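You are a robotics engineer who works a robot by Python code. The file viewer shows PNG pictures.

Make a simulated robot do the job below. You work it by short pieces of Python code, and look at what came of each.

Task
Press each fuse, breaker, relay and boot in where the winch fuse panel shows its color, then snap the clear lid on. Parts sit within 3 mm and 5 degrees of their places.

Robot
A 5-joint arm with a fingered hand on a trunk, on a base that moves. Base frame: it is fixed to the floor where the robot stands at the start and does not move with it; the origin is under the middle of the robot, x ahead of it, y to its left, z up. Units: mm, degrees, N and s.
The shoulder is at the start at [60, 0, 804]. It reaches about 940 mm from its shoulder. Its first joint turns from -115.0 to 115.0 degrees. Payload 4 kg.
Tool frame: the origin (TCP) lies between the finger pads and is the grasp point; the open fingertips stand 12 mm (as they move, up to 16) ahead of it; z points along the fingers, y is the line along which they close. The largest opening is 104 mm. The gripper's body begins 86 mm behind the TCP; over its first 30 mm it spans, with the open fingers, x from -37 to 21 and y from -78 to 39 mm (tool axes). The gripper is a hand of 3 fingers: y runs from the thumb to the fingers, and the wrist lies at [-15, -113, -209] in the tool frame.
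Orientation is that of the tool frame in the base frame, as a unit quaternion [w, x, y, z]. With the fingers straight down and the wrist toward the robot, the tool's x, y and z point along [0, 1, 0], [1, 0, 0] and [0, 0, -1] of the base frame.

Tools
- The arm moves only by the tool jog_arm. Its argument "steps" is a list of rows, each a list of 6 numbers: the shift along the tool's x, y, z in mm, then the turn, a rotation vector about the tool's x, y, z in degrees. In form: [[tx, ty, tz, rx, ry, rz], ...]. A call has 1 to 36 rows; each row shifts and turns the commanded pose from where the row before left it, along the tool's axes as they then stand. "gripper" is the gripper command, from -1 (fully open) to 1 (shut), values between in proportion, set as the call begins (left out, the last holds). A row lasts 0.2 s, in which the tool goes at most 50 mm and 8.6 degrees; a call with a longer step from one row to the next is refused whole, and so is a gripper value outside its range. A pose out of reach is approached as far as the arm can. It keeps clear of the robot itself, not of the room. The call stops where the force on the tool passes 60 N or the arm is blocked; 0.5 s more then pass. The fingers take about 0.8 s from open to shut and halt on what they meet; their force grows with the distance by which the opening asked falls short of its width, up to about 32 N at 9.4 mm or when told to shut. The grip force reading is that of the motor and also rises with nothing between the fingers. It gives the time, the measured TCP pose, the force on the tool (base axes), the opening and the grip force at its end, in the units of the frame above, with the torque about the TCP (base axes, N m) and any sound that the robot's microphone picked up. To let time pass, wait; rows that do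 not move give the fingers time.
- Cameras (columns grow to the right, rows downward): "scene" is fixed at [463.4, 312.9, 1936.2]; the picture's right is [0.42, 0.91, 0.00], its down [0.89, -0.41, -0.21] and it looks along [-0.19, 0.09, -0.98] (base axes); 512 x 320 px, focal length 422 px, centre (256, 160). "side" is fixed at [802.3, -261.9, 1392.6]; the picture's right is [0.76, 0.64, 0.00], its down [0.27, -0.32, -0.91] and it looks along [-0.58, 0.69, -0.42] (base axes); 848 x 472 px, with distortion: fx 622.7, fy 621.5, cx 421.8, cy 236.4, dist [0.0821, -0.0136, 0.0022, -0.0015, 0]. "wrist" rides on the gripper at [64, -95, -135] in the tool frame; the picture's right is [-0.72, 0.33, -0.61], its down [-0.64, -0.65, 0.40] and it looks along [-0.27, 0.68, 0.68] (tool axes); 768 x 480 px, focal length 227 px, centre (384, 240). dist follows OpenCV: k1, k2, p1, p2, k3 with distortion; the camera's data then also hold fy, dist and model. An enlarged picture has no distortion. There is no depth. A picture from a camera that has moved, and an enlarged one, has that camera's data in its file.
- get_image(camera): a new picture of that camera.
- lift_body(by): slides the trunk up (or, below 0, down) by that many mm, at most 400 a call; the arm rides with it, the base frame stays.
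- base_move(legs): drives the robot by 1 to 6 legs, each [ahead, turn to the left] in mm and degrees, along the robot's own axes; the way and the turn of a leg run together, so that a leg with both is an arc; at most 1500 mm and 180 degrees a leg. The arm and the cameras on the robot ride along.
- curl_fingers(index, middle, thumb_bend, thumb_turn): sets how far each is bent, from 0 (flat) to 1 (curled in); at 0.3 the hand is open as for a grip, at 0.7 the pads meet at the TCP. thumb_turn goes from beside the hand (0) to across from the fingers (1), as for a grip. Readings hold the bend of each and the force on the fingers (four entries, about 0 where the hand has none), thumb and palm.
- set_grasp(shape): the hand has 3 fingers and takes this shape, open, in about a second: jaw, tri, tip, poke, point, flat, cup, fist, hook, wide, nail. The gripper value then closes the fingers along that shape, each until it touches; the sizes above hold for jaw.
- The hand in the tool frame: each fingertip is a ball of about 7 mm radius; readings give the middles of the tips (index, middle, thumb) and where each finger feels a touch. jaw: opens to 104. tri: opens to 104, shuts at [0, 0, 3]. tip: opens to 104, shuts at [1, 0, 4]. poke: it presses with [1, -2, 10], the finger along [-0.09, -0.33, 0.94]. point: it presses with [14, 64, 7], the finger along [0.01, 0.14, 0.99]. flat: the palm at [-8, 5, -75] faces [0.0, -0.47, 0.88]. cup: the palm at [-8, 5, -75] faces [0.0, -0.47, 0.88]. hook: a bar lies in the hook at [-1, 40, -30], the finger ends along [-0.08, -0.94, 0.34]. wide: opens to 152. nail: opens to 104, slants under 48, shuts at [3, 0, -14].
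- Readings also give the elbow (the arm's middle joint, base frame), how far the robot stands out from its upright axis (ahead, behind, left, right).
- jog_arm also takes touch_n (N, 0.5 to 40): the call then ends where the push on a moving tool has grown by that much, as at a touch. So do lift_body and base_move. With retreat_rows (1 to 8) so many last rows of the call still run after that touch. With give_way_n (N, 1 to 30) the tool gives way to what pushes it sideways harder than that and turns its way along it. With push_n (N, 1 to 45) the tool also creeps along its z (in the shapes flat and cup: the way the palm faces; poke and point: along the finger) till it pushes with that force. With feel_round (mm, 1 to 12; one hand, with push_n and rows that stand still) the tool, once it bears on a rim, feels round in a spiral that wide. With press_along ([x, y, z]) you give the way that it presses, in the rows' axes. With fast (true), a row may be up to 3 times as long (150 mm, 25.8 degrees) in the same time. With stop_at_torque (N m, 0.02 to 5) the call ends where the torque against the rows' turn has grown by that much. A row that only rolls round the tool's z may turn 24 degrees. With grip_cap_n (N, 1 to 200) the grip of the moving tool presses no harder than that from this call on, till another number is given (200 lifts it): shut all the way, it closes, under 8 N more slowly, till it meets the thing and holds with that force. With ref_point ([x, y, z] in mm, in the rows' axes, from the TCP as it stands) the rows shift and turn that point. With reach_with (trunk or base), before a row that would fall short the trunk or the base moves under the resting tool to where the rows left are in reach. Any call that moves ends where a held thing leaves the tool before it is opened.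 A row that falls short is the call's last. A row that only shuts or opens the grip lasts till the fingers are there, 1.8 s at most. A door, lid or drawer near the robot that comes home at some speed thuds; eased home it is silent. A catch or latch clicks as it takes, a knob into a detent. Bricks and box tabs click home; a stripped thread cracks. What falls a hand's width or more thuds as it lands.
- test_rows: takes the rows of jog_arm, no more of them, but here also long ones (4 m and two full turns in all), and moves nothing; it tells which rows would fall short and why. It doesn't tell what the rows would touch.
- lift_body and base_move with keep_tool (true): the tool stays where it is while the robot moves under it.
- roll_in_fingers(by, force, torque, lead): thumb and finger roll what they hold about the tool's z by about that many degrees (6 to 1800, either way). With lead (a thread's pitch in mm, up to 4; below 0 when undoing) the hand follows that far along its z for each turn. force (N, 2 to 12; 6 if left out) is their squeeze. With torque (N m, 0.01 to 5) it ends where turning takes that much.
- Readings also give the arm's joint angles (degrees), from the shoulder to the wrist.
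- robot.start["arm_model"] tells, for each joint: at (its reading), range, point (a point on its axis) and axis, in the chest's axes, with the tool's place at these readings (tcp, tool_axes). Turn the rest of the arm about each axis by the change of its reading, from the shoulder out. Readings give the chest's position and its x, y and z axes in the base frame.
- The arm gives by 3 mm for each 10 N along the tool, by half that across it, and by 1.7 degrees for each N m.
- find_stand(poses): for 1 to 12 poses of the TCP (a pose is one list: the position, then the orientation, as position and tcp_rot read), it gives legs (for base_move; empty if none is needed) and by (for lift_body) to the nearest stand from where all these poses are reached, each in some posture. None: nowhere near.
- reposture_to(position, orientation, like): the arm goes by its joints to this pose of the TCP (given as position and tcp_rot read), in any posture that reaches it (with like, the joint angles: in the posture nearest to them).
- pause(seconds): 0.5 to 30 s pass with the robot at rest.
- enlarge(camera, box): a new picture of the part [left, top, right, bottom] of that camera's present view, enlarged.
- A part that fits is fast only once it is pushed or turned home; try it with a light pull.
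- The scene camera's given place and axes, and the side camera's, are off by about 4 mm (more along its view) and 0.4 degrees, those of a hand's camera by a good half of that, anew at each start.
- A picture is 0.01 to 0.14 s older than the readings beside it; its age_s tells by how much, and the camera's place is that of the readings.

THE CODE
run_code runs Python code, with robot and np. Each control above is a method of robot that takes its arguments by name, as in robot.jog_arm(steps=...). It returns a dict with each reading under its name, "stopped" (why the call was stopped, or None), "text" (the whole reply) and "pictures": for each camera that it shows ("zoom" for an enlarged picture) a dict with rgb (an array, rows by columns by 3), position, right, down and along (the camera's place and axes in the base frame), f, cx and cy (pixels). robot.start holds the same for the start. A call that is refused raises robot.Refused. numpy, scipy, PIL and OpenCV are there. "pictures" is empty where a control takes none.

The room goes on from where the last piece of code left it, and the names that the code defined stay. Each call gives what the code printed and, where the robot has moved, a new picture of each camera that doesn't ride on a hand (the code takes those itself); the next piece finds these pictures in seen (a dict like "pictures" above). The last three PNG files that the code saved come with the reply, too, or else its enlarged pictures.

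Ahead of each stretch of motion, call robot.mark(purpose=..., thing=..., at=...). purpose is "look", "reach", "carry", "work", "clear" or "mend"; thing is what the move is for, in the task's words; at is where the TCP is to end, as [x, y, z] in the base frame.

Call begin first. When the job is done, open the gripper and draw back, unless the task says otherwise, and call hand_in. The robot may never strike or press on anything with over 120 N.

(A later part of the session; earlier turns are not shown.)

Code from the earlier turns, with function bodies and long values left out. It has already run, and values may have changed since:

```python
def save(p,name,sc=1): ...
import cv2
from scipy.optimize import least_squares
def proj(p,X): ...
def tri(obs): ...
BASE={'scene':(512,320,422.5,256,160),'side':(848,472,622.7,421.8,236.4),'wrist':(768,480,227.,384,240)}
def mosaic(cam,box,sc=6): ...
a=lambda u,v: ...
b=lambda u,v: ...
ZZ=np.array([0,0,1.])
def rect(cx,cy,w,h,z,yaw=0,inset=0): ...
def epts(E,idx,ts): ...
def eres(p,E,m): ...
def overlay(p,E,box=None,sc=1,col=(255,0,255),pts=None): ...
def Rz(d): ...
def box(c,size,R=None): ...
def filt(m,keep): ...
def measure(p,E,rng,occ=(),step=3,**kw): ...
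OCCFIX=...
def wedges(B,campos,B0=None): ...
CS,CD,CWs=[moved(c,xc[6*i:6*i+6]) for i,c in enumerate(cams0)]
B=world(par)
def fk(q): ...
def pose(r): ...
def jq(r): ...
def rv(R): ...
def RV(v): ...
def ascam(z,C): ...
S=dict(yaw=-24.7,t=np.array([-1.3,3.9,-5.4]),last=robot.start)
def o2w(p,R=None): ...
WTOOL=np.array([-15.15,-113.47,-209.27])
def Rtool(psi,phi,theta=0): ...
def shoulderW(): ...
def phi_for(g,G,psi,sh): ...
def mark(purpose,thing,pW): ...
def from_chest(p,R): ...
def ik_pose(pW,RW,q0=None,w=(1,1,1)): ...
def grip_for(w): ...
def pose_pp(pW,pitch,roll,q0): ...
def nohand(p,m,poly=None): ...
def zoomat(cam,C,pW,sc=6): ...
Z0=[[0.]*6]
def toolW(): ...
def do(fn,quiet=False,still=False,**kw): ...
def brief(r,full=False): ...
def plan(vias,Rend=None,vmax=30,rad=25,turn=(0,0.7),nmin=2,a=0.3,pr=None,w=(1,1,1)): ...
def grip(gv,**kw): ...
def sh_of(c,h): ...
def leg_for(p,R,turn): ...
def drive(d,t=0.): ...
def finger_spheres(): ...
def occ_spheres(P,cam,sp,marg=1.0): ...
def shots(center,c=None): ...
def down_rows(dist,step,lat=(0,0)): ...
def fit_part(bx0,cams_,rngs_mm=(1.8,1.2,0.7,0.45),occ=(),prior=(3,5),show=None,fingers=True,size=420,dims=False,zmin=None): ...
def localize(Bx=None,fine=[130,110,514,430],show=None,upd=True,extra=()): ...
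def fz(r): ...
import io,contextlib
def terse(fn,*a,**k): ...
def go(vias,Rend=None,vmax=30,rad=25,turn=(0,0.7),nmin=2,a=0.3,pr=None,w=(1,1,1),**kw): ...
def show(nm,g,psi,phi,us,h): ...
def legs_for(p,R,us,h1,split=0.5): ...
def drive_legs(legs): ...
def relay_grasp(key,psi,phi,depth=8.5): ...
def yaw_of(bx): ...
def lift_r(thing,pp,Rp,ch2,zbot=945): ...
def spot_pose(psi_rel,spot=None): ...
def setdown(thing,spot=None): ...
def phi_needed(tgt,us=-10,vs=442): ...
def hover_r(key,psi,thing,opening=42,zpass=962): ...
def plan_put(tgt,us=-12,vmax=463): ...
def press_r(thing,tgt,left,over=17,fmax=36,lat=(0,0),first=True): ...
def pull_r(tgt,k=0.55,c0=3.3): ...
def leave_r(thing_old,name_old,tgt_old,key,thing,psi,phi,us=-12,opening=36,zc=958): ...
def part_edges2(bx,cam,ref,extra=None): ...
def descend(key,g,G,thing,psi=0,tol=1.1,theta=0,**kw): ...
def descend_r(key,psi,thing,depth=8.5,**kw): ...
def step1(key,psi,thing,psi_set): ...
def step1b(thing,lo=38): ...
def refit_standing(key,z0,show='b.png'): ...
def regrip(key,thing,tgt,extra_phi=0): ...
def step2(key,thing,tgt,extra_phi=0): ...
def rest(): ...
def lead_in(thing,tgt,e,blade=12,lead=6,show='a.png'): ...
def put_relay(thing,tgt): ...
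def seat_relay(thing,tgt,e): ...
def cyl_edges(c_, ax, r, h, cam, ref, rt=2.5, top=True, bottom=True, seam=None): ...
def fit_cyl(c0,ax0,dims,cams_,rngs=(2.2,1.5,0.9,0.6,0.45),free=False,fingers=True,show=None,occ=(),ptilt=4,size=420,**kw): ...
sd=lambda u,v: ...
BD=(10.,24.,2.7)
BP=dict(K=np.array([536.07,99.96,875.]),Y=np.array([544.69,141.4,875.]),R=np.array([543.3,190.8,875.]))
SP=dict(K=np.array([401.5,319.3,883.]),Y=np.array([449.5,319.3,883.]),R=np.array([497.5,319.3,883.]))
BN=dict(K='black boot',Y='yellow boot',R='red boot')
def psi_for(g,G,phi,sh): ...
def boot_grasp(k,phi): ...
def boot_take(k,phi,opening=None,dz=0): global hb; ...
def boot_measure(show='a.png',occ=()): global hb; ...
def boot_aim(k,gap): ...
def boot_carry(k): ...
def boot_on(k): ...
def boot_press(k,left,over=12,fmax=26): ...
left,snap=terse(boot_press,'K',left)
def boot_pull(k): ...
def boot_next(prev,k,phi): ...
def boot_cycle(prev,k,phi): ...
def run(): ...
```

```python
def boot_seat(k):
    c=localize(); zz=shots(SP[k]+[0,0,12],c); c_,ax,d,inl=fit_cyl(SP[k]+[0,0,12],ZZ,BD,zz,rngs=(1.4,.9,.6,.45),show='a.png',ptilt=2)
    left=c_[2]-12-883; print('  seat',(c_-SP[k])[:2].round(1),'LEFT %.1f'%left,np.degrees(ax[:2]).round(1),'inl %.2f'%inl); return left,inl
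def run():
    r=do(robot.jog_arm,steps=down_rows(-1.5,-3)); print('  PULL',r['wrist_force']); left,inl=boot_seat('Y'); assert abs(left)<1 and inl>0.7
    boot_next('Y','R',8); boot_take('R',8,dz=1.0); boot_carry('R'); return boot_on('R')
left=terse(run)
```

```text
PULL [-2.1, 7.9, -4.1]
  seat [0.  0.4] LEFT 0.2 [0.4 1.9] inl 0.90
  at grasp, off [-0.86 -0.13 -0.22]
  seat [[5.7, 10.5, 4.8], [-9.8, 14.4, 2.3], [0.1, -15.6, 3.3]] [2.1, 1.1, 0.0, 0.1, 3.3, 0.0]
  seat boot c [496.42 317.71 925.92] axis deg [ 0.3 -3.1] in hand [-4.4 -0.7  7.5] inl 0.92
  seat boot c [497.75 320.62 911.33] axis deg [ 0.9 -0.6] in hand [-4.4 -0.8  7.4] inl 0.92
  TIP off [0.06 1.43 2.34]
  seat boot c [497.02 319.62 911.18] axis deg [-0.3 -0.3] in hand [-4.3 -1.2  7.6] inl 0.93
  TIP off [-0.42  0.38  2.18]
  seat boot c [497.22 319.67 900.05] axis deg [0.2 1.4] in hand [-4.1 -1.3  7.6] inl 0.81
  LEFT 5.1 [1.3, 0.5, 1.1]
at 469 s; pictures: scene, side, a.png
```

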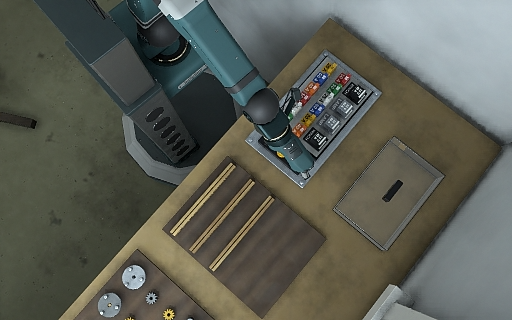

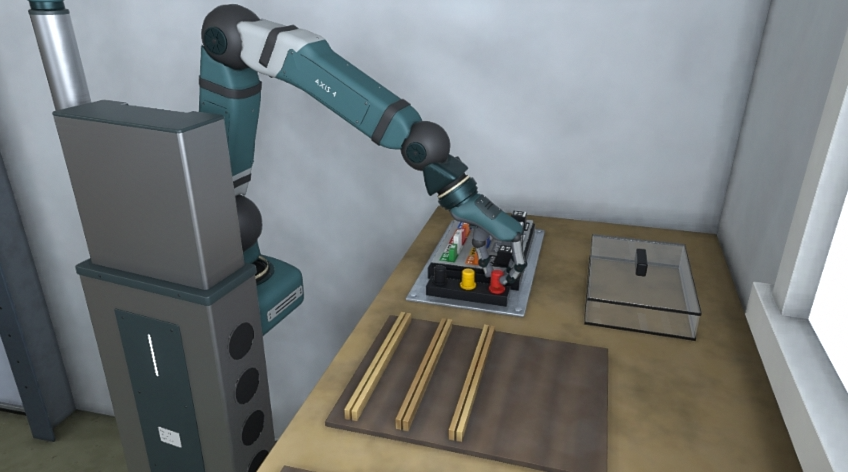

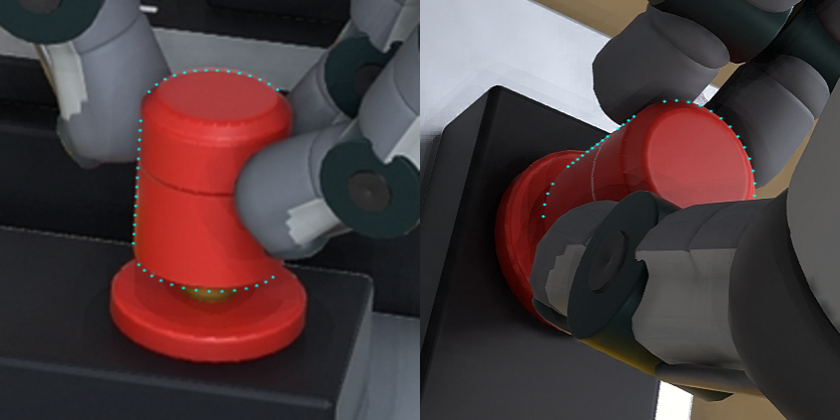

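```python
def run():
    r=do(robot.jog_arm,steps=Z0+down_rows(left+11,3,lat=(0,0.8)),touch_n=24,grip_cap_n=24); assert 'heard' in r['text']
    l,inl=boot_seat('R'); assert abs(l)<1
    r=do(robot.jog_arm,steps=down_rows(-(fz(r)*0.55+3.6),-5)); print('  PULL',r['wrist_force']); l,inl=boot_seat('R'); assert abs(l)<1
terse(run)
```

```text
t=470.9 W=[498.1 324.1 900.6] F=[-3.8  2.9 15.8] w=11.7 ff=23.8 sh=[-14. 365.] h=82.1 stopped=None | heard: snap
  seat [0.  0.5] LEFT 0.2 [0.5 1.5] inl 0.90
  PULL [-1.5, 10.4, -4.6]
  seat [-0.   0.4] LEFT 0.3 [0.5 1. ] inl 0.86
at 472 s; pictures: scene, side, a.png
```

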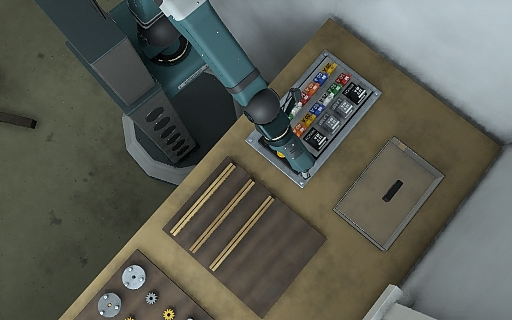

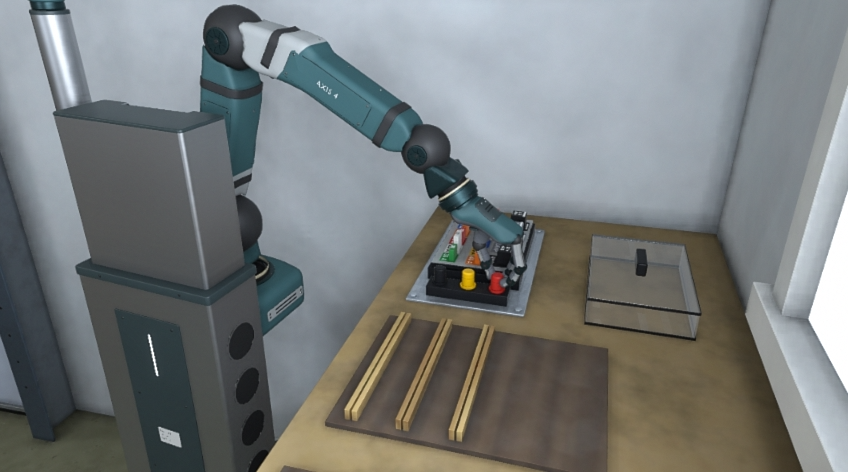

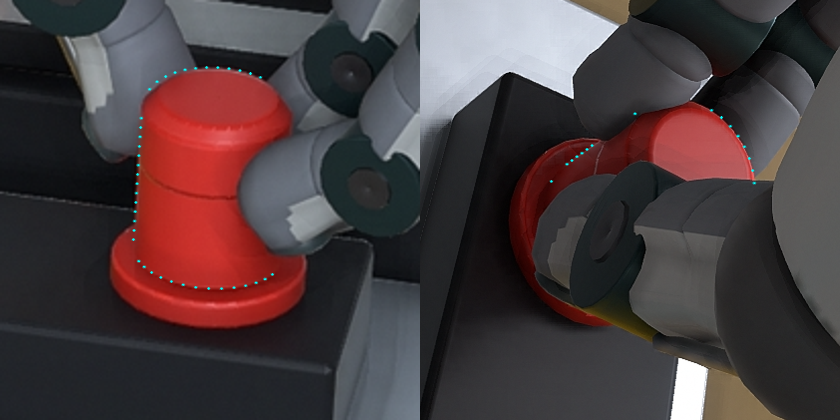

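```python
G_L=np.array([-2.,-1.0,3.5]); gl=np.array([718.5,411.3,917.])
def run():
    OCCFIX[:]=[b_ for b_ in OCCFIX if np.linalg.norm(b_['c'][:2]-BP['R'][:2])>5]+[box(SP['R']+[0,0,12],[21,21,24])]
    sh,h=shoulderW(); phi=phi_for(gl,G_L,0,sh); Rg=Rtool(0,phi); pg=gl-Rg@G_L; p0=toolW()[0]; print('  stand',phi,ik_pose(pg,Rg,[80,40,60,40,0]))
    mark('reach','clear lid',pg)
    rows=Z0+plan([np.r_[p0[:2],955],np.r_[pg[:2]*.85+p0[:2]*.15,960],pg+[0,0,34]],Rg,vmax=36,rad=22,turn=(0.15,0.9))
    do(robot.jog_arm,steps=rows,gripper=grip_for(30),grip_cap_n=200,quiet=True); S['tool']=S['goal']; localize()
terse(run); print(S['log'][-200:])
MS2=ascam(mosaic('scene',[240,48,385,190]),CS); MD2=ascam(mosaic('side',[402,198,548,318]),CD)
save(MS2,'a.png',1.1); save(MD2,'b.png',1.2)
for k in [k for k in B if k[0] in 'sr' and not k.startswith('rail')]:
    occ=[b_ for kk,b_ in B.items() if kk!=k and kk[0] in 'sr' and not kk.startswith('rail')]+OCCFIX[-3:]
    with contextlib.redirect_stdout(io.StringIO()): bx,inl=fit_part(B[k],[MD2,MS2],rngs_mm=(1.3,.9,.6,.45),fingers=False,occ=occ)
    print(k,(bx['c']-B[k]['c']).round(1),rv(bx['R']).round(1),round(inl,2))
```

```text
stand 1.8614533740247152 (array([79.67263341, 44.45108155, 52.18545174, 46.2903523 ,  3.11439215]), array([ 5.76796755e-04,  1.05108258e-04,  4.82728284e-08, -2.1105448
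), array([ 5.76796755e-04,  1.05108258e-04,  4.82728284e-08, -2.11054482e-03,
       -3.16128251e-02,  2.24963921e-02]))
  loc 9.7/9.5 inl 1.00 1.00  shift [ 0.9  -4.23 -0.57] rot [ 0.07  0.04 -0.54]

s0Y [ 0.2 -0.1  0. ] [0.8 0.6 0.3] 0.72
s1R [0.3 0.3 0.3] [-0.3  0.4  0.2] 0.73
s0B [0.2 0.6 0.3] [0.2 0.3 0.3] 0.77
s1G [0.3 0.3 0.6] [-1.   0.   0.4] 0.81
s0O [ 0.4 -0.4  0.4] [1.6 0.3 0.2] 0.86
s0R [ 0.6 -1.5  1.3] [-0.7  0.3  0.4] 0.88
s1B [ 0.2  0.9 -0.4] [1.  0.6 0.2] 0.81
s1Y [0.2 0.1 0.4] [0.2 0.2 0.1] 0.75
s0G [0.1 0.4 0.3] [-1.4  0.2  0.4] 0.77
s1O [ 0.1 -0.1  0.5] [0.1 0.2 0.3] 0.84
s1W [  2.5 -15.5   7.2] [-0.8  0.3  0. ] 0.86
s0W [0.  0.3 0.4] [-1.  -0.5  0.2] 0.73
rKfar [ 0.3 -0.1  0.5] [ 1.3 -0.2 -1.3] 0.81
rKnear [0.2 0.  0.5] [ 1.1 -0.3 -0.5] 0.81
rG2 [-0.2  4.4 -1.2] [ 1.9 -0.4 -1. ] 0.9
rG1 [ 0.4 -3.3  2.2] [ 1.6 -0.4 -1.5] 0.85
at 477 s; pictures: scene, side, a.png, b.png
```

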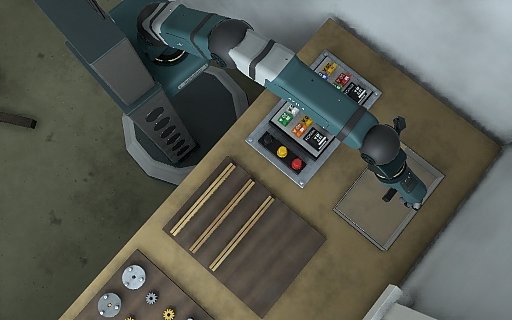

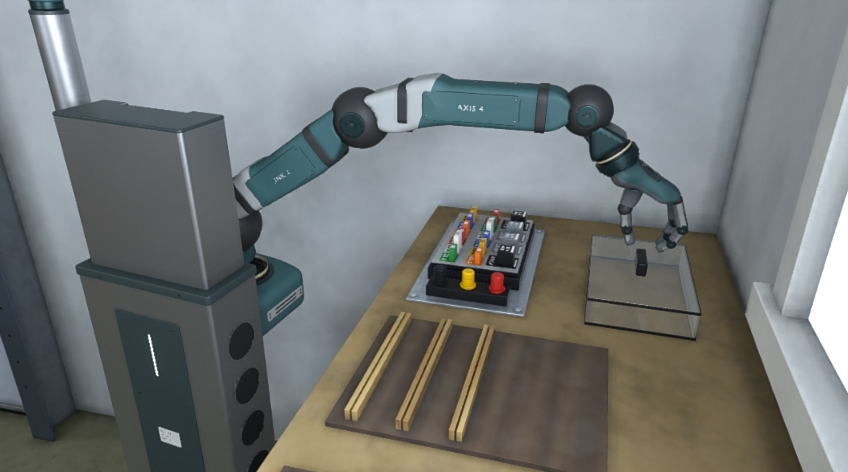

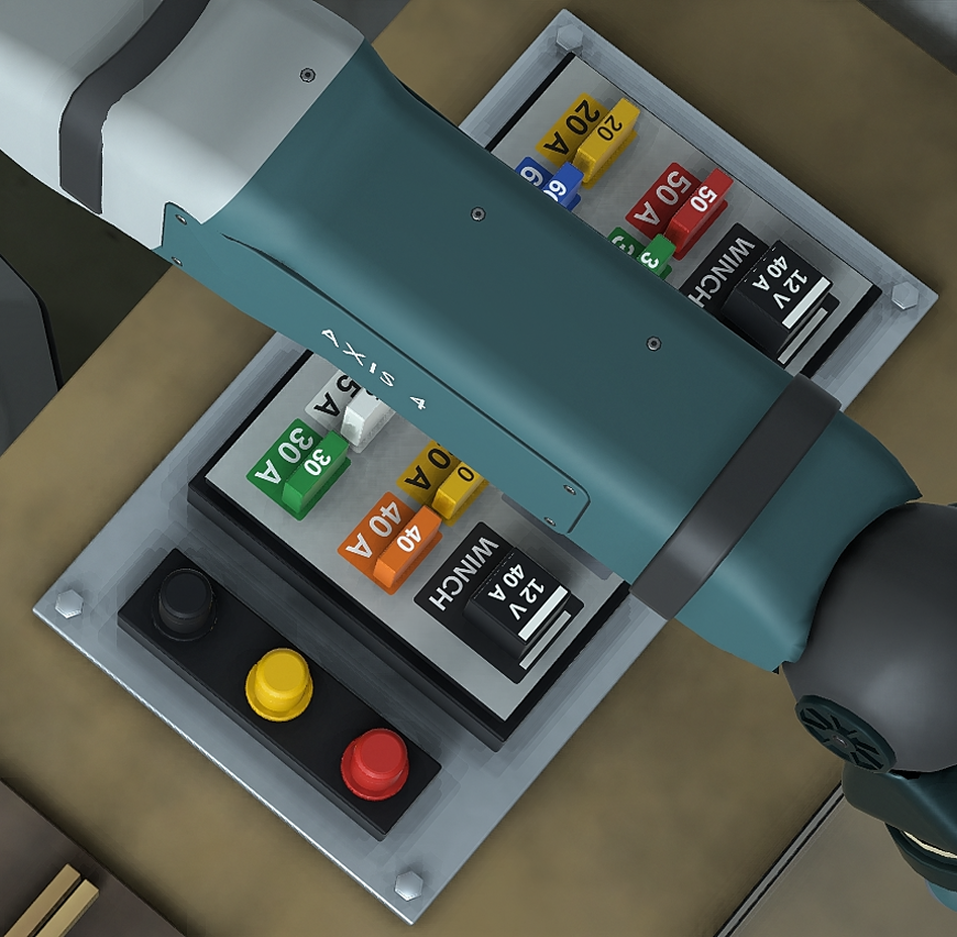

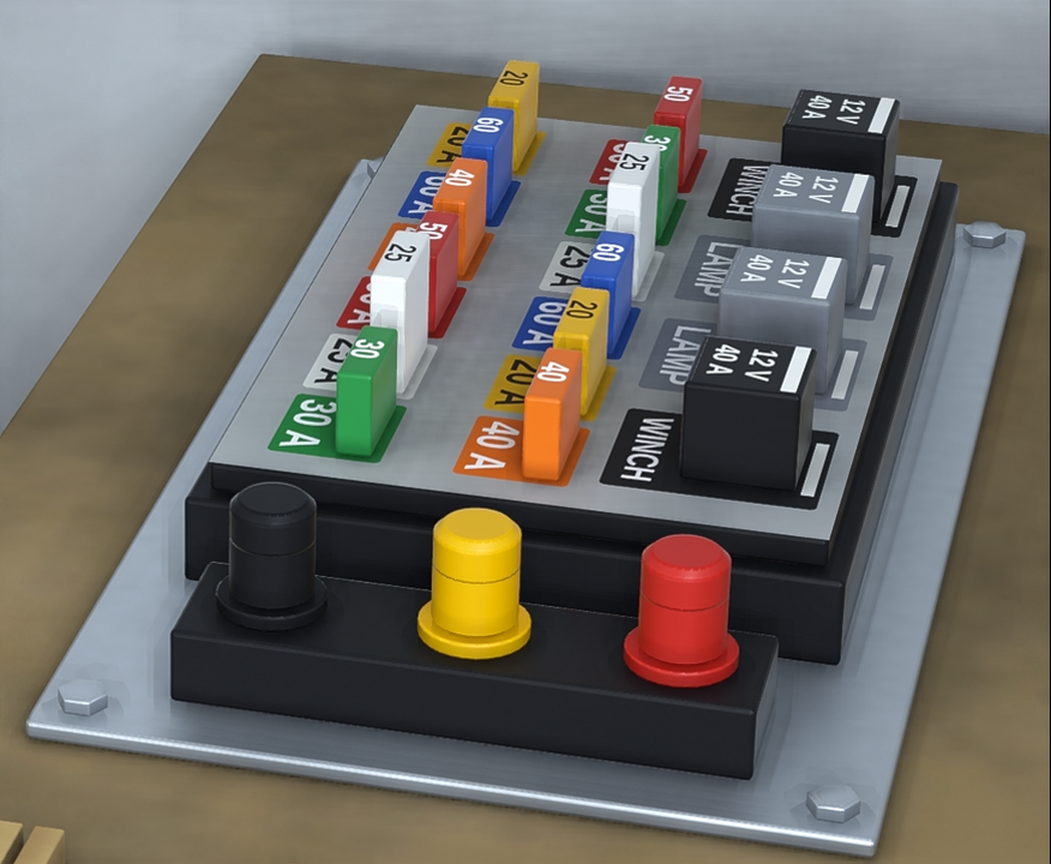

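```python
LD=dict(w=158.,l=240.,h=48.,band=4.,hw=16.,hl=60.,hh=24.)
def lid_edges(bx,cam,ref,D=None):
    D=LD if D is None else D; c_,R=bx['c'],bx['R']; e=ref['R'].T@(cam-ref['c']); E=[]; w,l,h=D['w'],D['l'],D['h']
    front=[e[1]<-l/2,e[0]>w/2,e[1]>l/2,e[0]<-w/2]
    for z,need in[(h/2,False),(h/2-D['band'],True),(-h/2+D['band'],True),(-h/2,True)]:
        for i,(a_,b_) in enumerate(rect(0,0,w,l,z,inset=4)):
            dist=abs(e[1])-l/2 if i%2==0 else abs(e[0])-w/2
            if not need or (front[i] and (dist/abs(e[2])>0.25 or z==-h/2)): E.append((c_+R@a_,c_+R@b_))
    hb_=lambda b: dict(c=b['c']+b['R']@np.array([0,0,h/2+D['hh']/2]),R=b['R'],h=np.array([D['hw'],D['hl'],D['hh']])/2)
    H,Hr=hb_(bx),hb_(ref); ee=Hr['R'].T@(cam-Hr['c']); hr=np.array([8,30,12.])
    for ax in range(3):
        i,j=[k for k in range(3) if k!=ax]
        for si in(-1,1):
            for sj in(-1,1):
                if (si*ee[i]>hr[i])==(sj*ee[j]>hr[j]): continue
                p=np.zeros(3);p[i]=si*(H['h'][i]-.6);p[j]=sj*(H['h'][j]-.6);q=p.copy();p[ax]=-(H['h'][ax]-3);q[ax]=H['h'][ax]-3; E.append((H['c']+R@p,H['c']+R@q))
    return E
def fit_lid(b0,cams_,rngs=(2,1.3,.8,.6),free=False,occ=(),fingers=True,show=None,masks=None,prior=(4,2),size=640):
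    ks=list(LD); x=np.zeros(6+(len(ks) if free else 0)); sp=finger_spheres()
    mk=lambda x:(dict(c=b0['c']+x[:3],R=RV(x[3:6])@b0['R']),{k:LD[k]+(x[6+i] if free else 0) for i,k in enumerate(ks)})
    for rg in rngs:
        ms=[];scs=[]; ref=mk(x)[0]
        ed=lambda x,cam: lid_edges(mk(x)[0],cam,ref if not free else b0,mk(x)[1])
        for i,c in enumerate(cams_):
            sc=c['f']/((b0['c']-c['position'])@c['along']); E=ed(x,c['position']); m=measure(c,E,max(2,rg*sc),occ,step=2,thr=2.5,sig=0.9)
            if fingers: m=filt(m,~occ_spheres(epts(E,m['idx'],m['ts'])[0],c['position'],sp))
            if masks and masks[i]: m=nohand(c,m)
            ms.append(m);scs.append(sc)
        f=lambda x: np.concatenate([eres(c,ed(x,c['position']),m)/sc for c,m,sc in zip(cams_,ms,scs)]+[x[:3]*0.3/prior[0],x[3:6]*0.3/prior[1],x[6:]*0.2])
        s=least_squares(f,x,loss='cauchy',f_scale=max(0.15,rg/4)); x=s.x
    inl=(np.abs(s.fun[:-len(x)])<0.3).mean(); print('  lid d',x.round(2),[len(m['idx']) for m in ms],'inl %.2f'%inl)
    if show:
        ims=[]
        for c,m in zip(cams_,ms):
            P,_=epts(ed(x,c['position']),m['idx'],m['ts']); q=proj(c,P); bb=[int(q[:,0].min()-30),int(q[:,1].min()-30),int(q[:,0].max()+30),int(q[:,1].max()+60)]; k=size/(bb[3]-bb[1])
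            A=overlay(c,[],bb,k)
            for t in ((q-bb[:2])*k)[::2]: cv2.circle(A,(int(t[0]*16-8),int(t[1]*16-8)),12,(255,0,255),-1,cv2.LINE_AA,4)
            ims.append(cv2.resize(A,(min(900,A.shape[1]),size)))
        save(np.hstack(ims),show)
    return mk(x)+(inl,)
lid,D,_=fit_lid(dict(c=np.array([718.6,411.5,879.]),R=np.eye(3)),[CD,CS],free=True,fingers=False,show='a.png',prior=(4,0.3)); print(lid['c'],rv(lid['R']),{k:round(v,2) for k,v in D.items()})
LD=D
for nm,o in dict(ledge_nl=(a(206,551),b(230,539)),ledge_nr=(a(549,829),b(942,629)),ledge_fr=(a(963,337),b(1066,197))).items():
    X,r=tri([(CS,o[0]),(CD,o[1])]);print(nm,X.round(1),np.round(r,2))
```

```text
lid d [ 0.45  0.42 -0.15 -0.06 -0.08 -0.03 -0.59 -0.39  0.31  1.25  0.98 -3.01
 -4.85] [777, 630] inl 0.86
[719.04569387 411.92338428 878.84532585] [-0.05623555 -0.07579091 -0.02846879] {'w': np.float64(157.41), 'l': np.float64(239.61), 'h': np.float64(48.31), 'band': np.float64(5.25), 'hw': np.float64(16.98), 'hl': np.float64(56.99), 'hh': np.float64(19.15)}
ledge_nl [370.2 358.8 882.3] [0.18 0.18]
ledge_nr [528.8 359.3 882.5] [0.11 0.11]
ledge_fr [528.7 600.9 881.7] [0.15 0.15]
at 477 s; pictures: a.png
```

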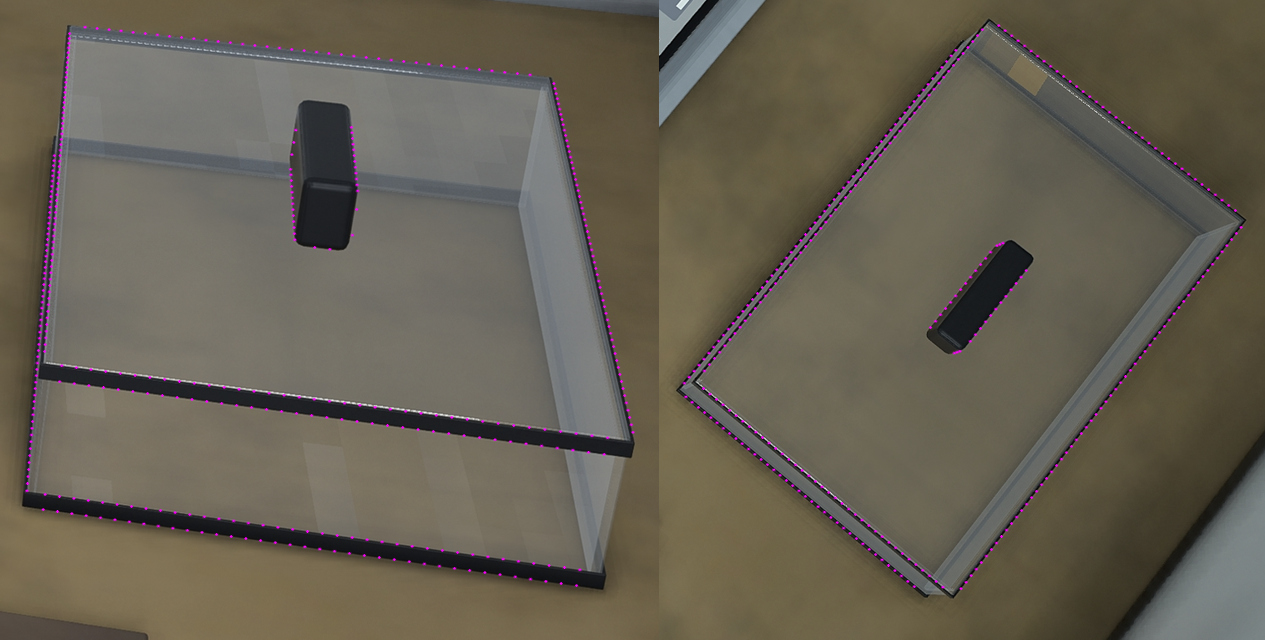

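```python
LD.update(hw=16.,hl=57.,hh=24.5)
_le=lid_edges
def lid_edges(bx,cam,ref,D=None):
    return [e for e in _le(bx,cam,ref,D) if np.linalg.norm(e[0]-e[1])>100]
lid=dict(c=np.array([719.0,411.9,878.85]),R=Rz(-0.03)); LIDON=[lid]
_we=wedges
def wedges(B,campos,B0=None): return _we(B,campos,B0)+[e for l in LIDON for e in lid_edges(l,campos,l)]
c=localize(show='a.png')
zd=zoomat('side',CD,toolW()[0]-[0,0,15]); p,R=toolW(); save(overlay(zd,[],pts=p+np.array(S['last']['fingertips'])@R.T),'b.png'); print(p)
```

```text
loc 9.4/7.8 inl 0.94 0.96  shift [0.24 0.33 1.64] rot [0.7  0.49 0.07]
[720.63776542 409.28819323 955.64100819]
at 477 s; pictures: a.png, b.png
```

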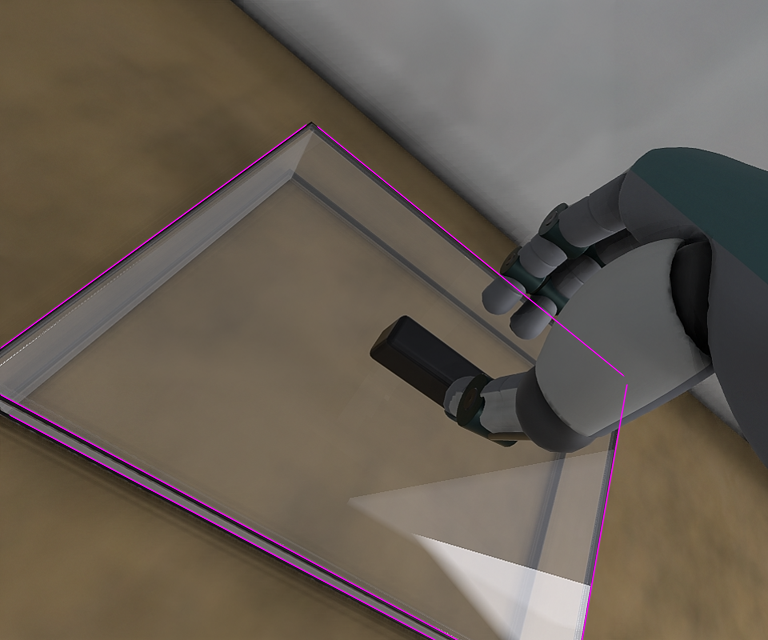

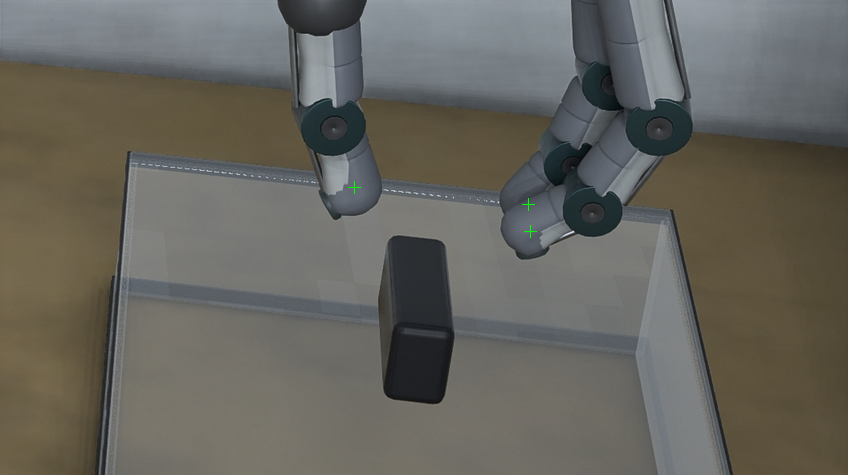

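```python
def tilt_from_reading():
    p,R=toolW(); Rr=o2w(*pose(S['last']))[1]; d=rv(Rr@R.T); S['tool']=(p,RV([d[0],d[1],0])@R)
def lidW():
    p,R=toolW(); return dict(c=p+R@hl_['c'],R=R@hl_['R'])
def set_lid(bx):
    global hl_
    p,R=toolW(); hl_=dict(c=R.T@(bx['c']-p),R=R.T@bx['R'])
def lid_shots():
    bx=lidW(); P=np.array([bx['c']+bx['R']@np.array([a_*80,b_*121,c_*25]) for a_ in(-1,1) for b_ in(-1,1) for c_ in(-1,1)]); out=[]
    for cam,C,sc in(('side',CD,5),('scene',CS,6)):
        W,H,f0,cx0,cy0=BASE[cam]; q=dict(C); q.update(f=f0,cx=cx0,cy=cy0); x=proj(q,P)
        out.append(ascam(mosaic(cam,[int(x[:,0].min()-10),int(x[:,1].min()-8),int(x[:,0].max()+10),int(x[:,1].max()+12)],sc=sc),C))
    return out
def arm_boxes():
    r=S['last']; el=o2w(np.array(r['elbow'])); p,R=toolW(); wr=p+R@WTOOL; sh=shoulderW()[0]; out=[]
    for a_,b_,rad in[(sh,el,62),(el,wr,58),(wr,p+R@np.array([-5,-10,-85]),45),(wr,p+R@np.array([64,-95,-135]),22)]:
        z=(b_-a_)/np.linalg.norm(b_-a_); x=np.cross(z,[0.1,0.2,1]); x/=np.linalg.norm(x)
        out.append(dict(c=(a_+b_)/2,R=np.array([x,np.cross(z,x),z]).T,h=np.array([rad,rad,np.linalg.norm(b_-a_)/2+rad*0.8])))
    return out
def lid_measure(show='a.png',rngs=(4,2.5,1.5,.9,.6),wrist=None):
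    zz=lid_shots(); masks=[False,False]
    if wrist is not None: zz.append(wrist); masks.append(True)
    bx,_,inl=fit_lid(lidW(),zz,rngs=rngs,show=show,occ=arm_boxes()+OCCFIX[-3:],masks=masks,size=520) if wrist is None else fit_lid(lidW(),zz,rngs=rngs,occ=OCCFIX[-3:],masks=masks)
    set_lid(bx); print('  seat lid',bx['c'].round(2),'rot',rv(bx['R']).round(2),'inl %.2f'%inl); return bx,zz
tilt_from_reading()
gl=np.array([719.0,411.9,916.5]); G_L=np.array([-1.5,-0.8,3.5])
sh,h=shoulderW(); phi=phi_for(gl,G_L,0,sh); Rg=Rtool(0,phi); pg=gl-Rg@G_L; mark('reach','clear lid',pg)
go([pg+[0,0,22],pg],Rg,vmax=15,rad=12,turn=(0,0.5),quiet=True); localize(); tilt_from_reading(); print(phi,pg-toolW()[0])
grip(1,grip_cap_n=16); set_lid(lid); LIDON.clear(); print(S['last']['fingertips'])
p0=toolW()[0]; mark('carry','clear lid',np.array([449.5,479.4,949]))
go([p0+[0,0,70],p0+[-60,0,82]],None,vmax=18,rad=30)
bx,zz=lid_measure()
```

```text
loc 8.7/7.0 inl 0.90 0.89  shift [ 0.27  0.9  -0.12] rot [0.08 0.6  0.17]
1.8408997306765622 [-0.27033274 -0.90134873  0.11618301]
t=479.2 W=[719.8 414.1 919.9] F=[-1.1 -0.2 -0.8] w=11.5 ff=15.8 sh=[-13. 366.] h=82.1 stopped=None | mean force: [0.09, -0.06, -0.03]
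[[5.7, 11.7, 4.3], [-11.0, 12.1, 4.8], [0.6, -13.9, 3.2]]
t=481.7 W=[ 658.2  413.6 1002.2] F=[ 0.1 -0.3 -2.4] w=11.2 ff=15.9 sh=[-13. 366.] h=82.1 stopped=None
  lid d [-0.98  0.87  0.54  0.46  0.72  0.84] [547, 379] inl 0.92
  seat lid [658.03 412.77 961.39] rot [0.46 0.72 1.03] inl 0.92
at 482 s; pictures: scene, side, a.png
```

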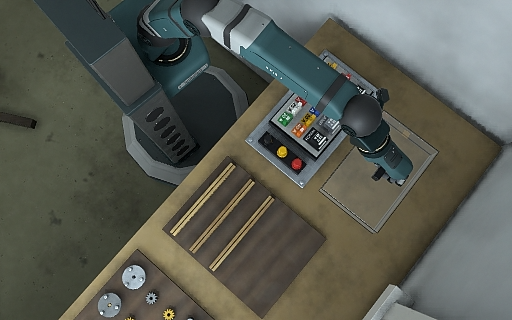

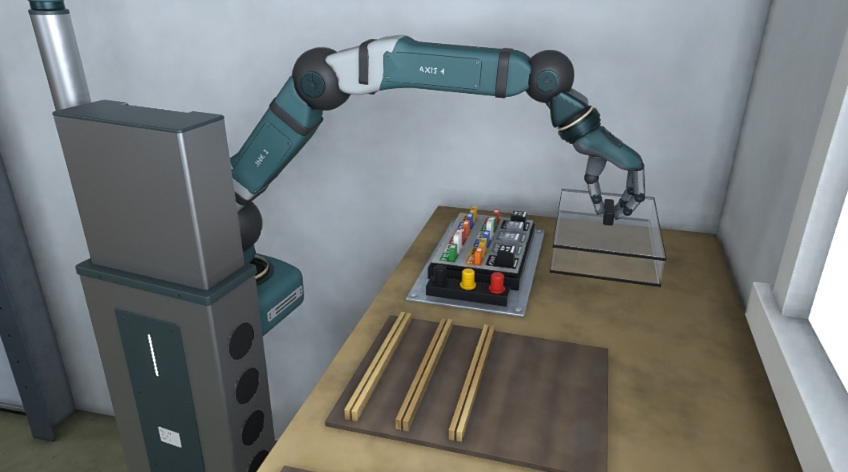

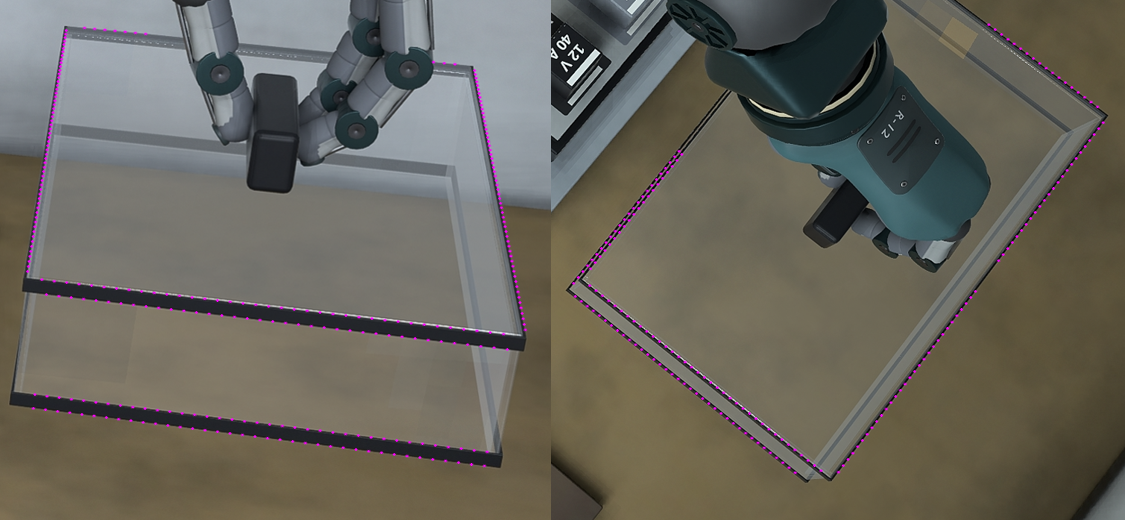

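```python
LT=np.array([449.5,479.4,883+24.15])
def lid_aim(zc,w=(1,1,2.0),dxy=(0,0)):
    T_=np.r_[LT[:2]+dxy,zc]; p0,R0=toolW(); q0,_=ik_pose(p0,R0,jq(S['last'])); dR=pose_pp(p0,q0[1:4].sum(),q0[4],q0)[0].T@R0; tip=hl_['c']+hl_['R']@np.array([0,0,-24.15])
    def f(q):
        p,R=from_chest(*fk(q)); R=R@dR; return np.r_[(p+R@tip-(T_-[0,0,24.15]))*5,rv(R@hl_['R'])*w]
    s=least_squares(f,q0); p,R=from_chest(*fk(s.x)); R=R@dR; print('  aim rot left',rv(R@hl_['R']).round(2)); return T_-[0,0,24.15]-R@tip,R
Rp=hl_['R'].T; pp=LT-Rp@hl_['c']; d,ch2=leg_for(pp,Rp,0); print(d,sh_of(*ch2)); assert sh_of(*ch2)[1]<468
mark('carry','clear lid',pp); drive(d+1)
p,R=lid_aim(959); go([p],R,vmax=30,turn=(0,0.9),quiet=True)
c=localize(); bx,zz=lid_measure()
Rp=hl_['R'].T; pp=LT-Rp@hl_['c']; print(leg_for(pp,Rp,0)[0])
```

```text
91.87282449518935 [1.14204757e-01 4.56782323e+02 9.17830197e+02]
t=483.5 W=[ 670.7  506.3 1001.8] F=[ 0.4  0.2 -2.2] w=11.3 ff=16.2 sh=[  0. 456.] h=82.1 stopped=None
   leg asked/odom [92.9  0.  91.3  0. ]
  aim rot left [-0.15 -0.   -0.02]
  loc 6.7/5.4 inl 0.89 0.78  shift [-0.22  0.42 -0.54] rot [ 0.13 -0.32  0.01]
  lid d [ 0.03 -0.02 -0.31 -0.72  0.1  -1.71] [905, 614] inl 0.74
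  seat lid [449.53 479.96 958.15] rot [-0.74 -0.22 -1.72] inl 0.74
-21.343685993651718
at 486 s; pictures: scene, side, a.png
```

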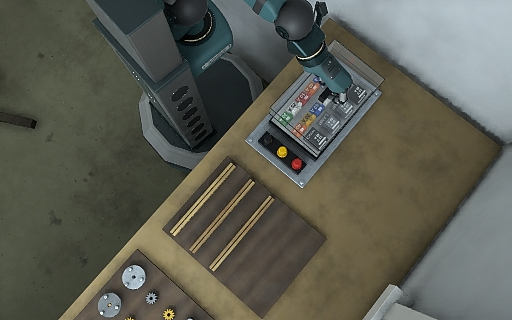

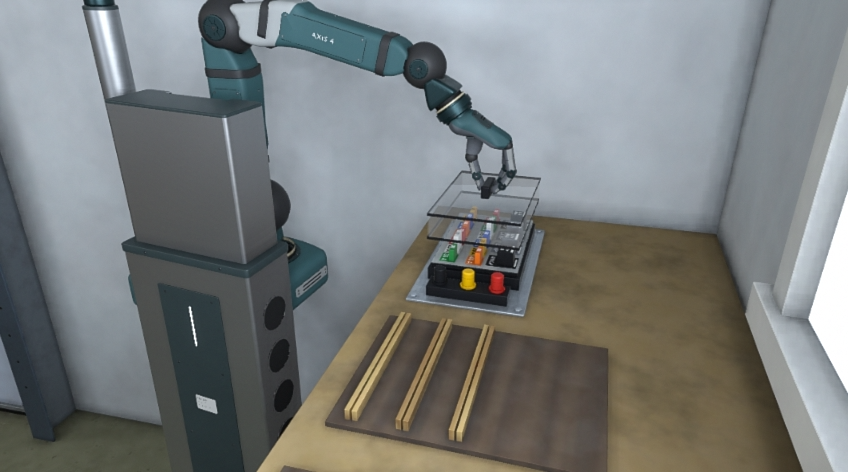

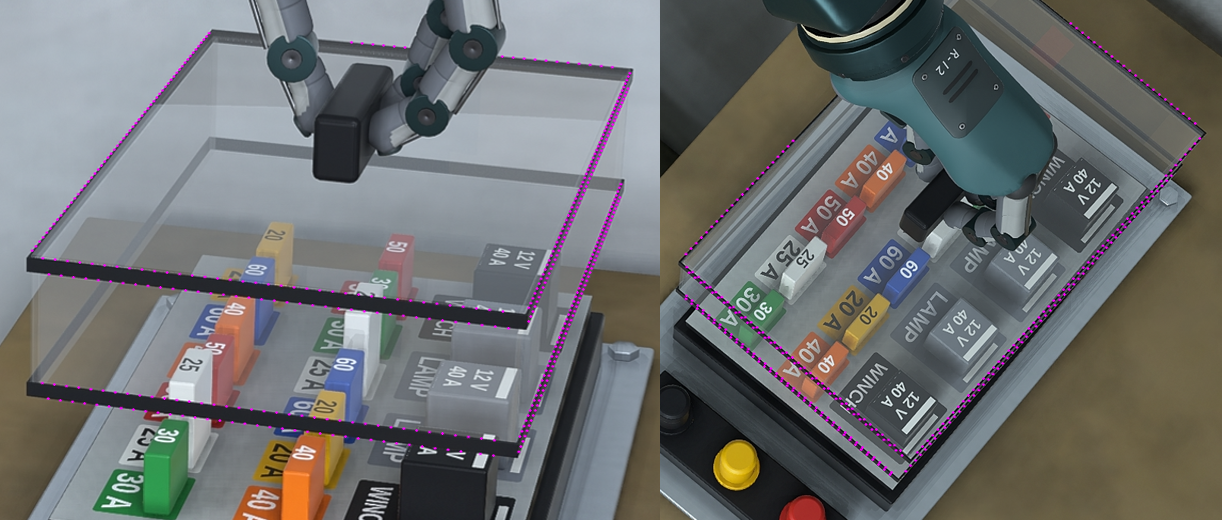

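```python
p,R=lid_aim(891+7+24.15,w=(1,1,0.8)); go([p+[0,0,24],p],R,vmax=14,rad=10,turn=(0,0.4),quiet=True)
c=localize(); bx,zz=lid_measure()
Rp=hl_['R'].T; pp=LT-Rp@hl_['c']; print(leg_for(pp,Rp,0)[0],S['last']['wrist_force'],S['last']['fingertips'])
```

```text
aim rot left [-1.14 -0.03 -1.13]
  loc 7.0/5.5 inl 0.89 0.78  shift [ 0.6  -0.07  0.24] rot [ 0.03  0.24 -0.1 ]
  lid d [-0.08  0.05  0.01  0.18 -0.06 -0.05] [903, 615] inl 0.76
  seat lid [449.84 479.88 922.4 ] rot [-0.93  0.16 -1.29] inl 0.76
-20.63465042088551 [0.3, -0.9, -2.2] [[5.7, 11.7, 4.3], [-10.5, 12.2, 3.5], [0.6, -14.1, 3.0]]
at 488 s; pictures: scene, side, a.png
```

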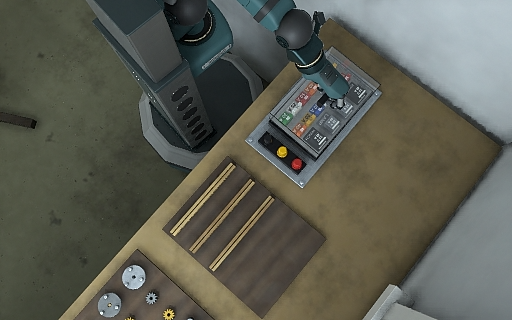

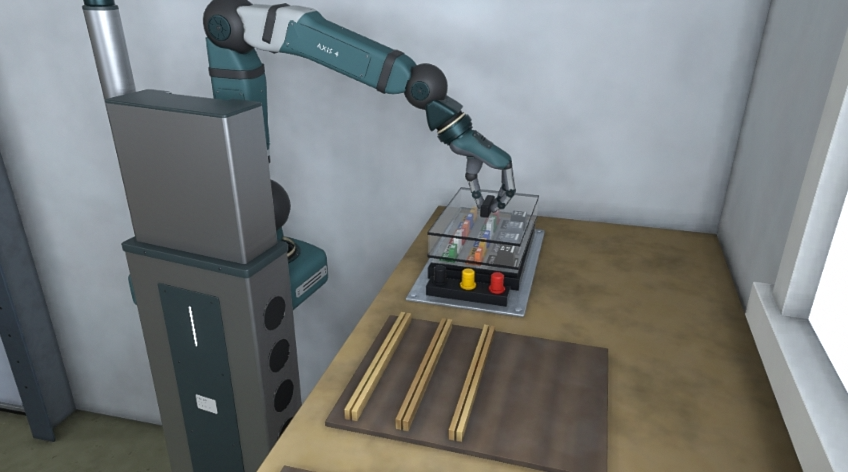

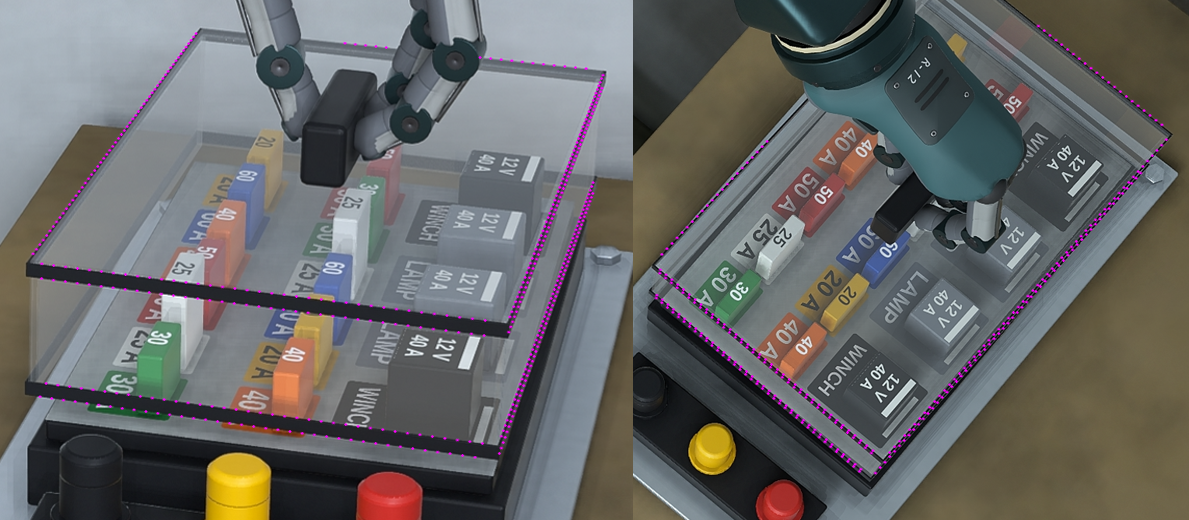

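```python
r=do(robot.base_move,legs=[[-20.8,0.]],keep_tool=True)
c=localize(); bx,zz=lid_measure()
Rp=hl_['R'].T; pp=LT-Rp@hl_['c']; print(leg_for(pp,Rp,0)[0],S['last']['wrist_force'])
```

```text
t=488.6 W=[453.1 480.7 963.3] F=[ 0.6  0.3 -2. ] w=11.6 ff=16.2 sh=[ -1. 447.] h=82.1 stopped=None | cut short: leg 1
  loc 6.6/5.4 inl 0.89 0.78  shift [-2.1  -0.47  0.19] rot [-0.11 -0.31 -0.04]
  lid d [ 0.28  0.08  0.08  0.84 -0.79  1.5 ] [672, 615] inl 0.83
  seat lid [449.59 478.6  922.77] rot [ 0.26 -0.6   0.74] inl 0.83
10.850876300481458 [0.4, 0.5, -2.0]
at 489 s; pictures: scene, side, a.png
```

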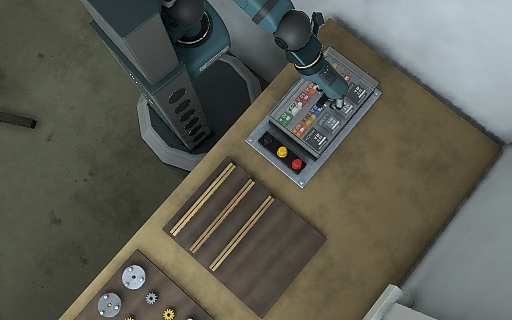

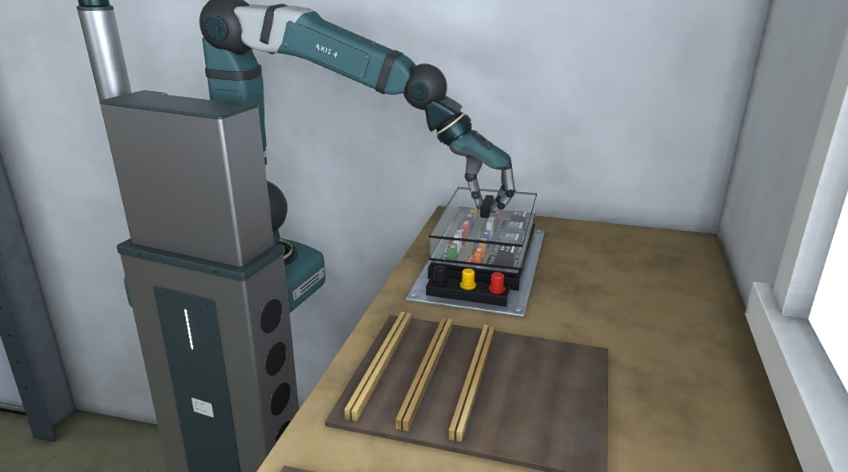

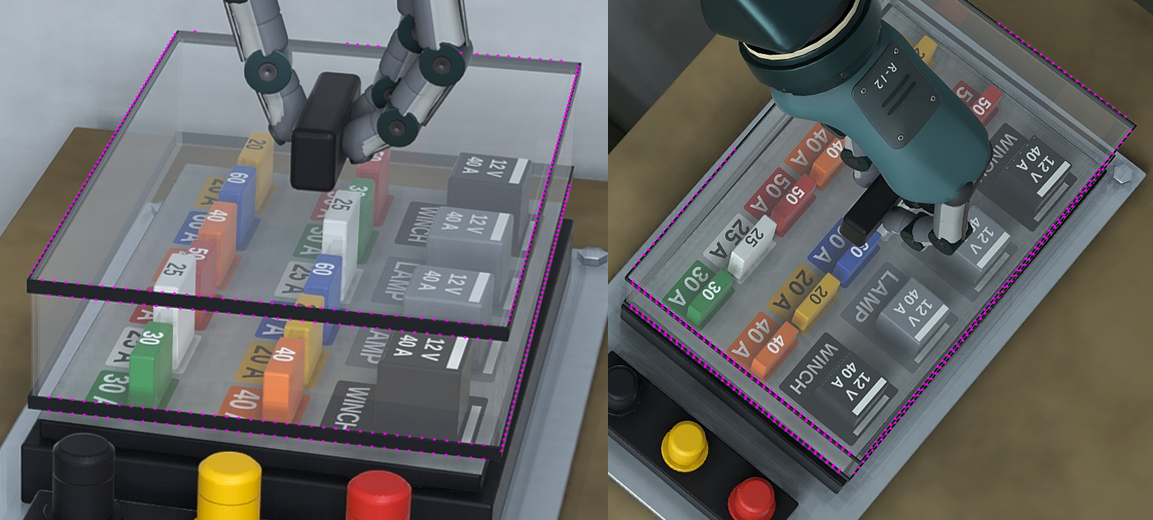

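```python
p,R=lid_aim(891+3.2+24.15,w=(1,1,1.3)); go([p],R,vmax=2.5,nmin=3,turn=(0,0.8),quiet=True)
c=localize(); bx,zz=lid_measure(rngs=(3,2,1.2,.8,.6))
print('rim centre off',(bx['c']+bx['R']@np.array([0,0,-24.15])-[449.5,479.4,891]).round(2),S['last']['wrist_force'])
```

```text
aim rot left [0.62 0.02 0.23]
  loc 6.9/5.5 inl 0.86 0.80  shift [-0.35 -0.02 -0.15] rot [ 0.05 -0.3   0.01]
  lid d [-0.   -0.1  -0.11 -0.3  -0.   -0.06] [665, 469] inl 0.89
  seat lid [449.37 479.05 918.08] rot [ 0.36 -0.28  0.18] inl 0.89
rim centre off [-0.01 -0.2   2.93] [-0.5, 0.5, -2.6]
at 489 s; pictures: scene, side, a.png
```

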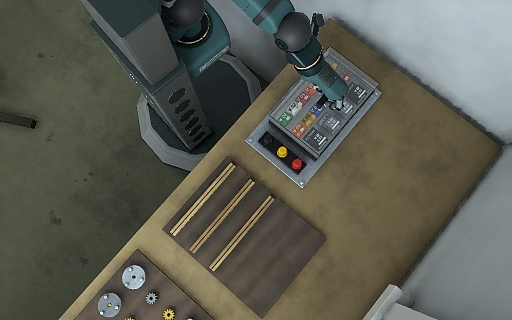

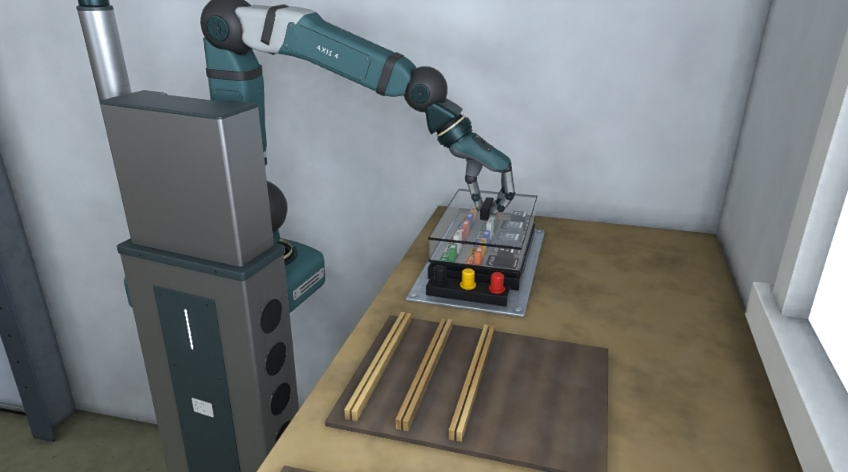

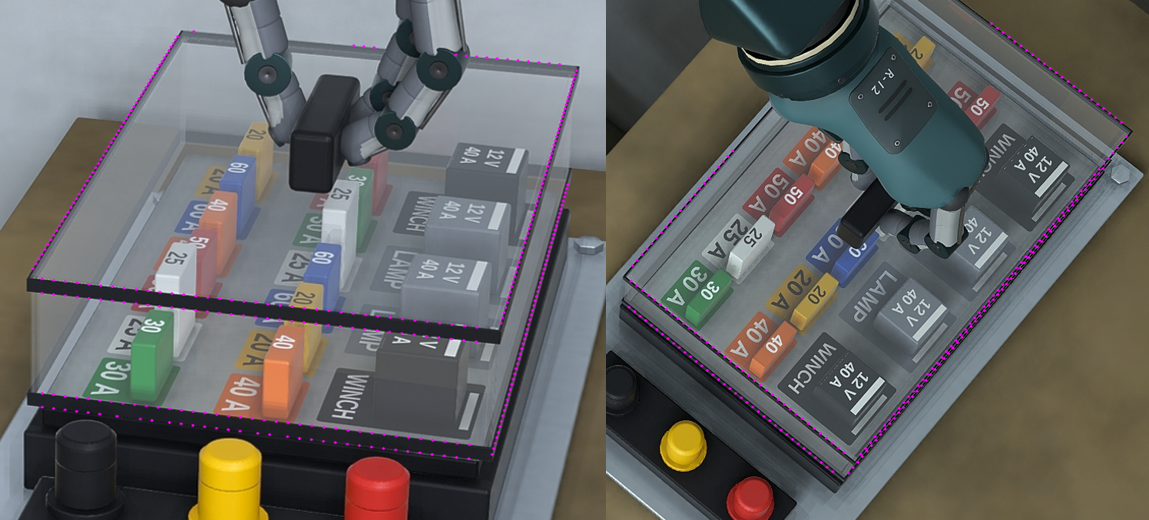

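```python
mark('work','clear lid',toolW()[0]-[0,0,11])
r=do(robot.jog_arm,steps=down_rows(12,2.4,lat=(0,0.2)),touch_n=7)
c=localize(); bx,zz=lid_measure(rngs=(3,2,1.2,.8,.6))
print('rim centre off',(bx['c']+bx['R']@np.array([0,0,-24.15])-[449.5,479.4,891]).round(2),r['wrist_force'],r['torque'])
```

```text
t=490.6 W=[452.9 480.3 947.9] F=[-0.8  3.   1.4] w=11.6 ff=15.5 sh=[ -2. 447.] h=82.1 stopped=None
  loc 6.8/5.3 inl 0.90 0.77  shift [-1.52  0.78  0.71] rot [-0.14 -0.19 -0.14]
  lid d [-0.39 -0.1   0.31 -0.43  0.29 -0.07] [596, 617] inl 0.87
  seat lid [449.38 479.58 907.99] rot [-0.05 -0.03  0.11] inl 0.87
rim centre off [-0.11  0.16 -7.16] [-1.9, 2.5, 1.4] [0.04, -0.03, -0.05]
at 491 s; pictures: scene, side, a.png
```

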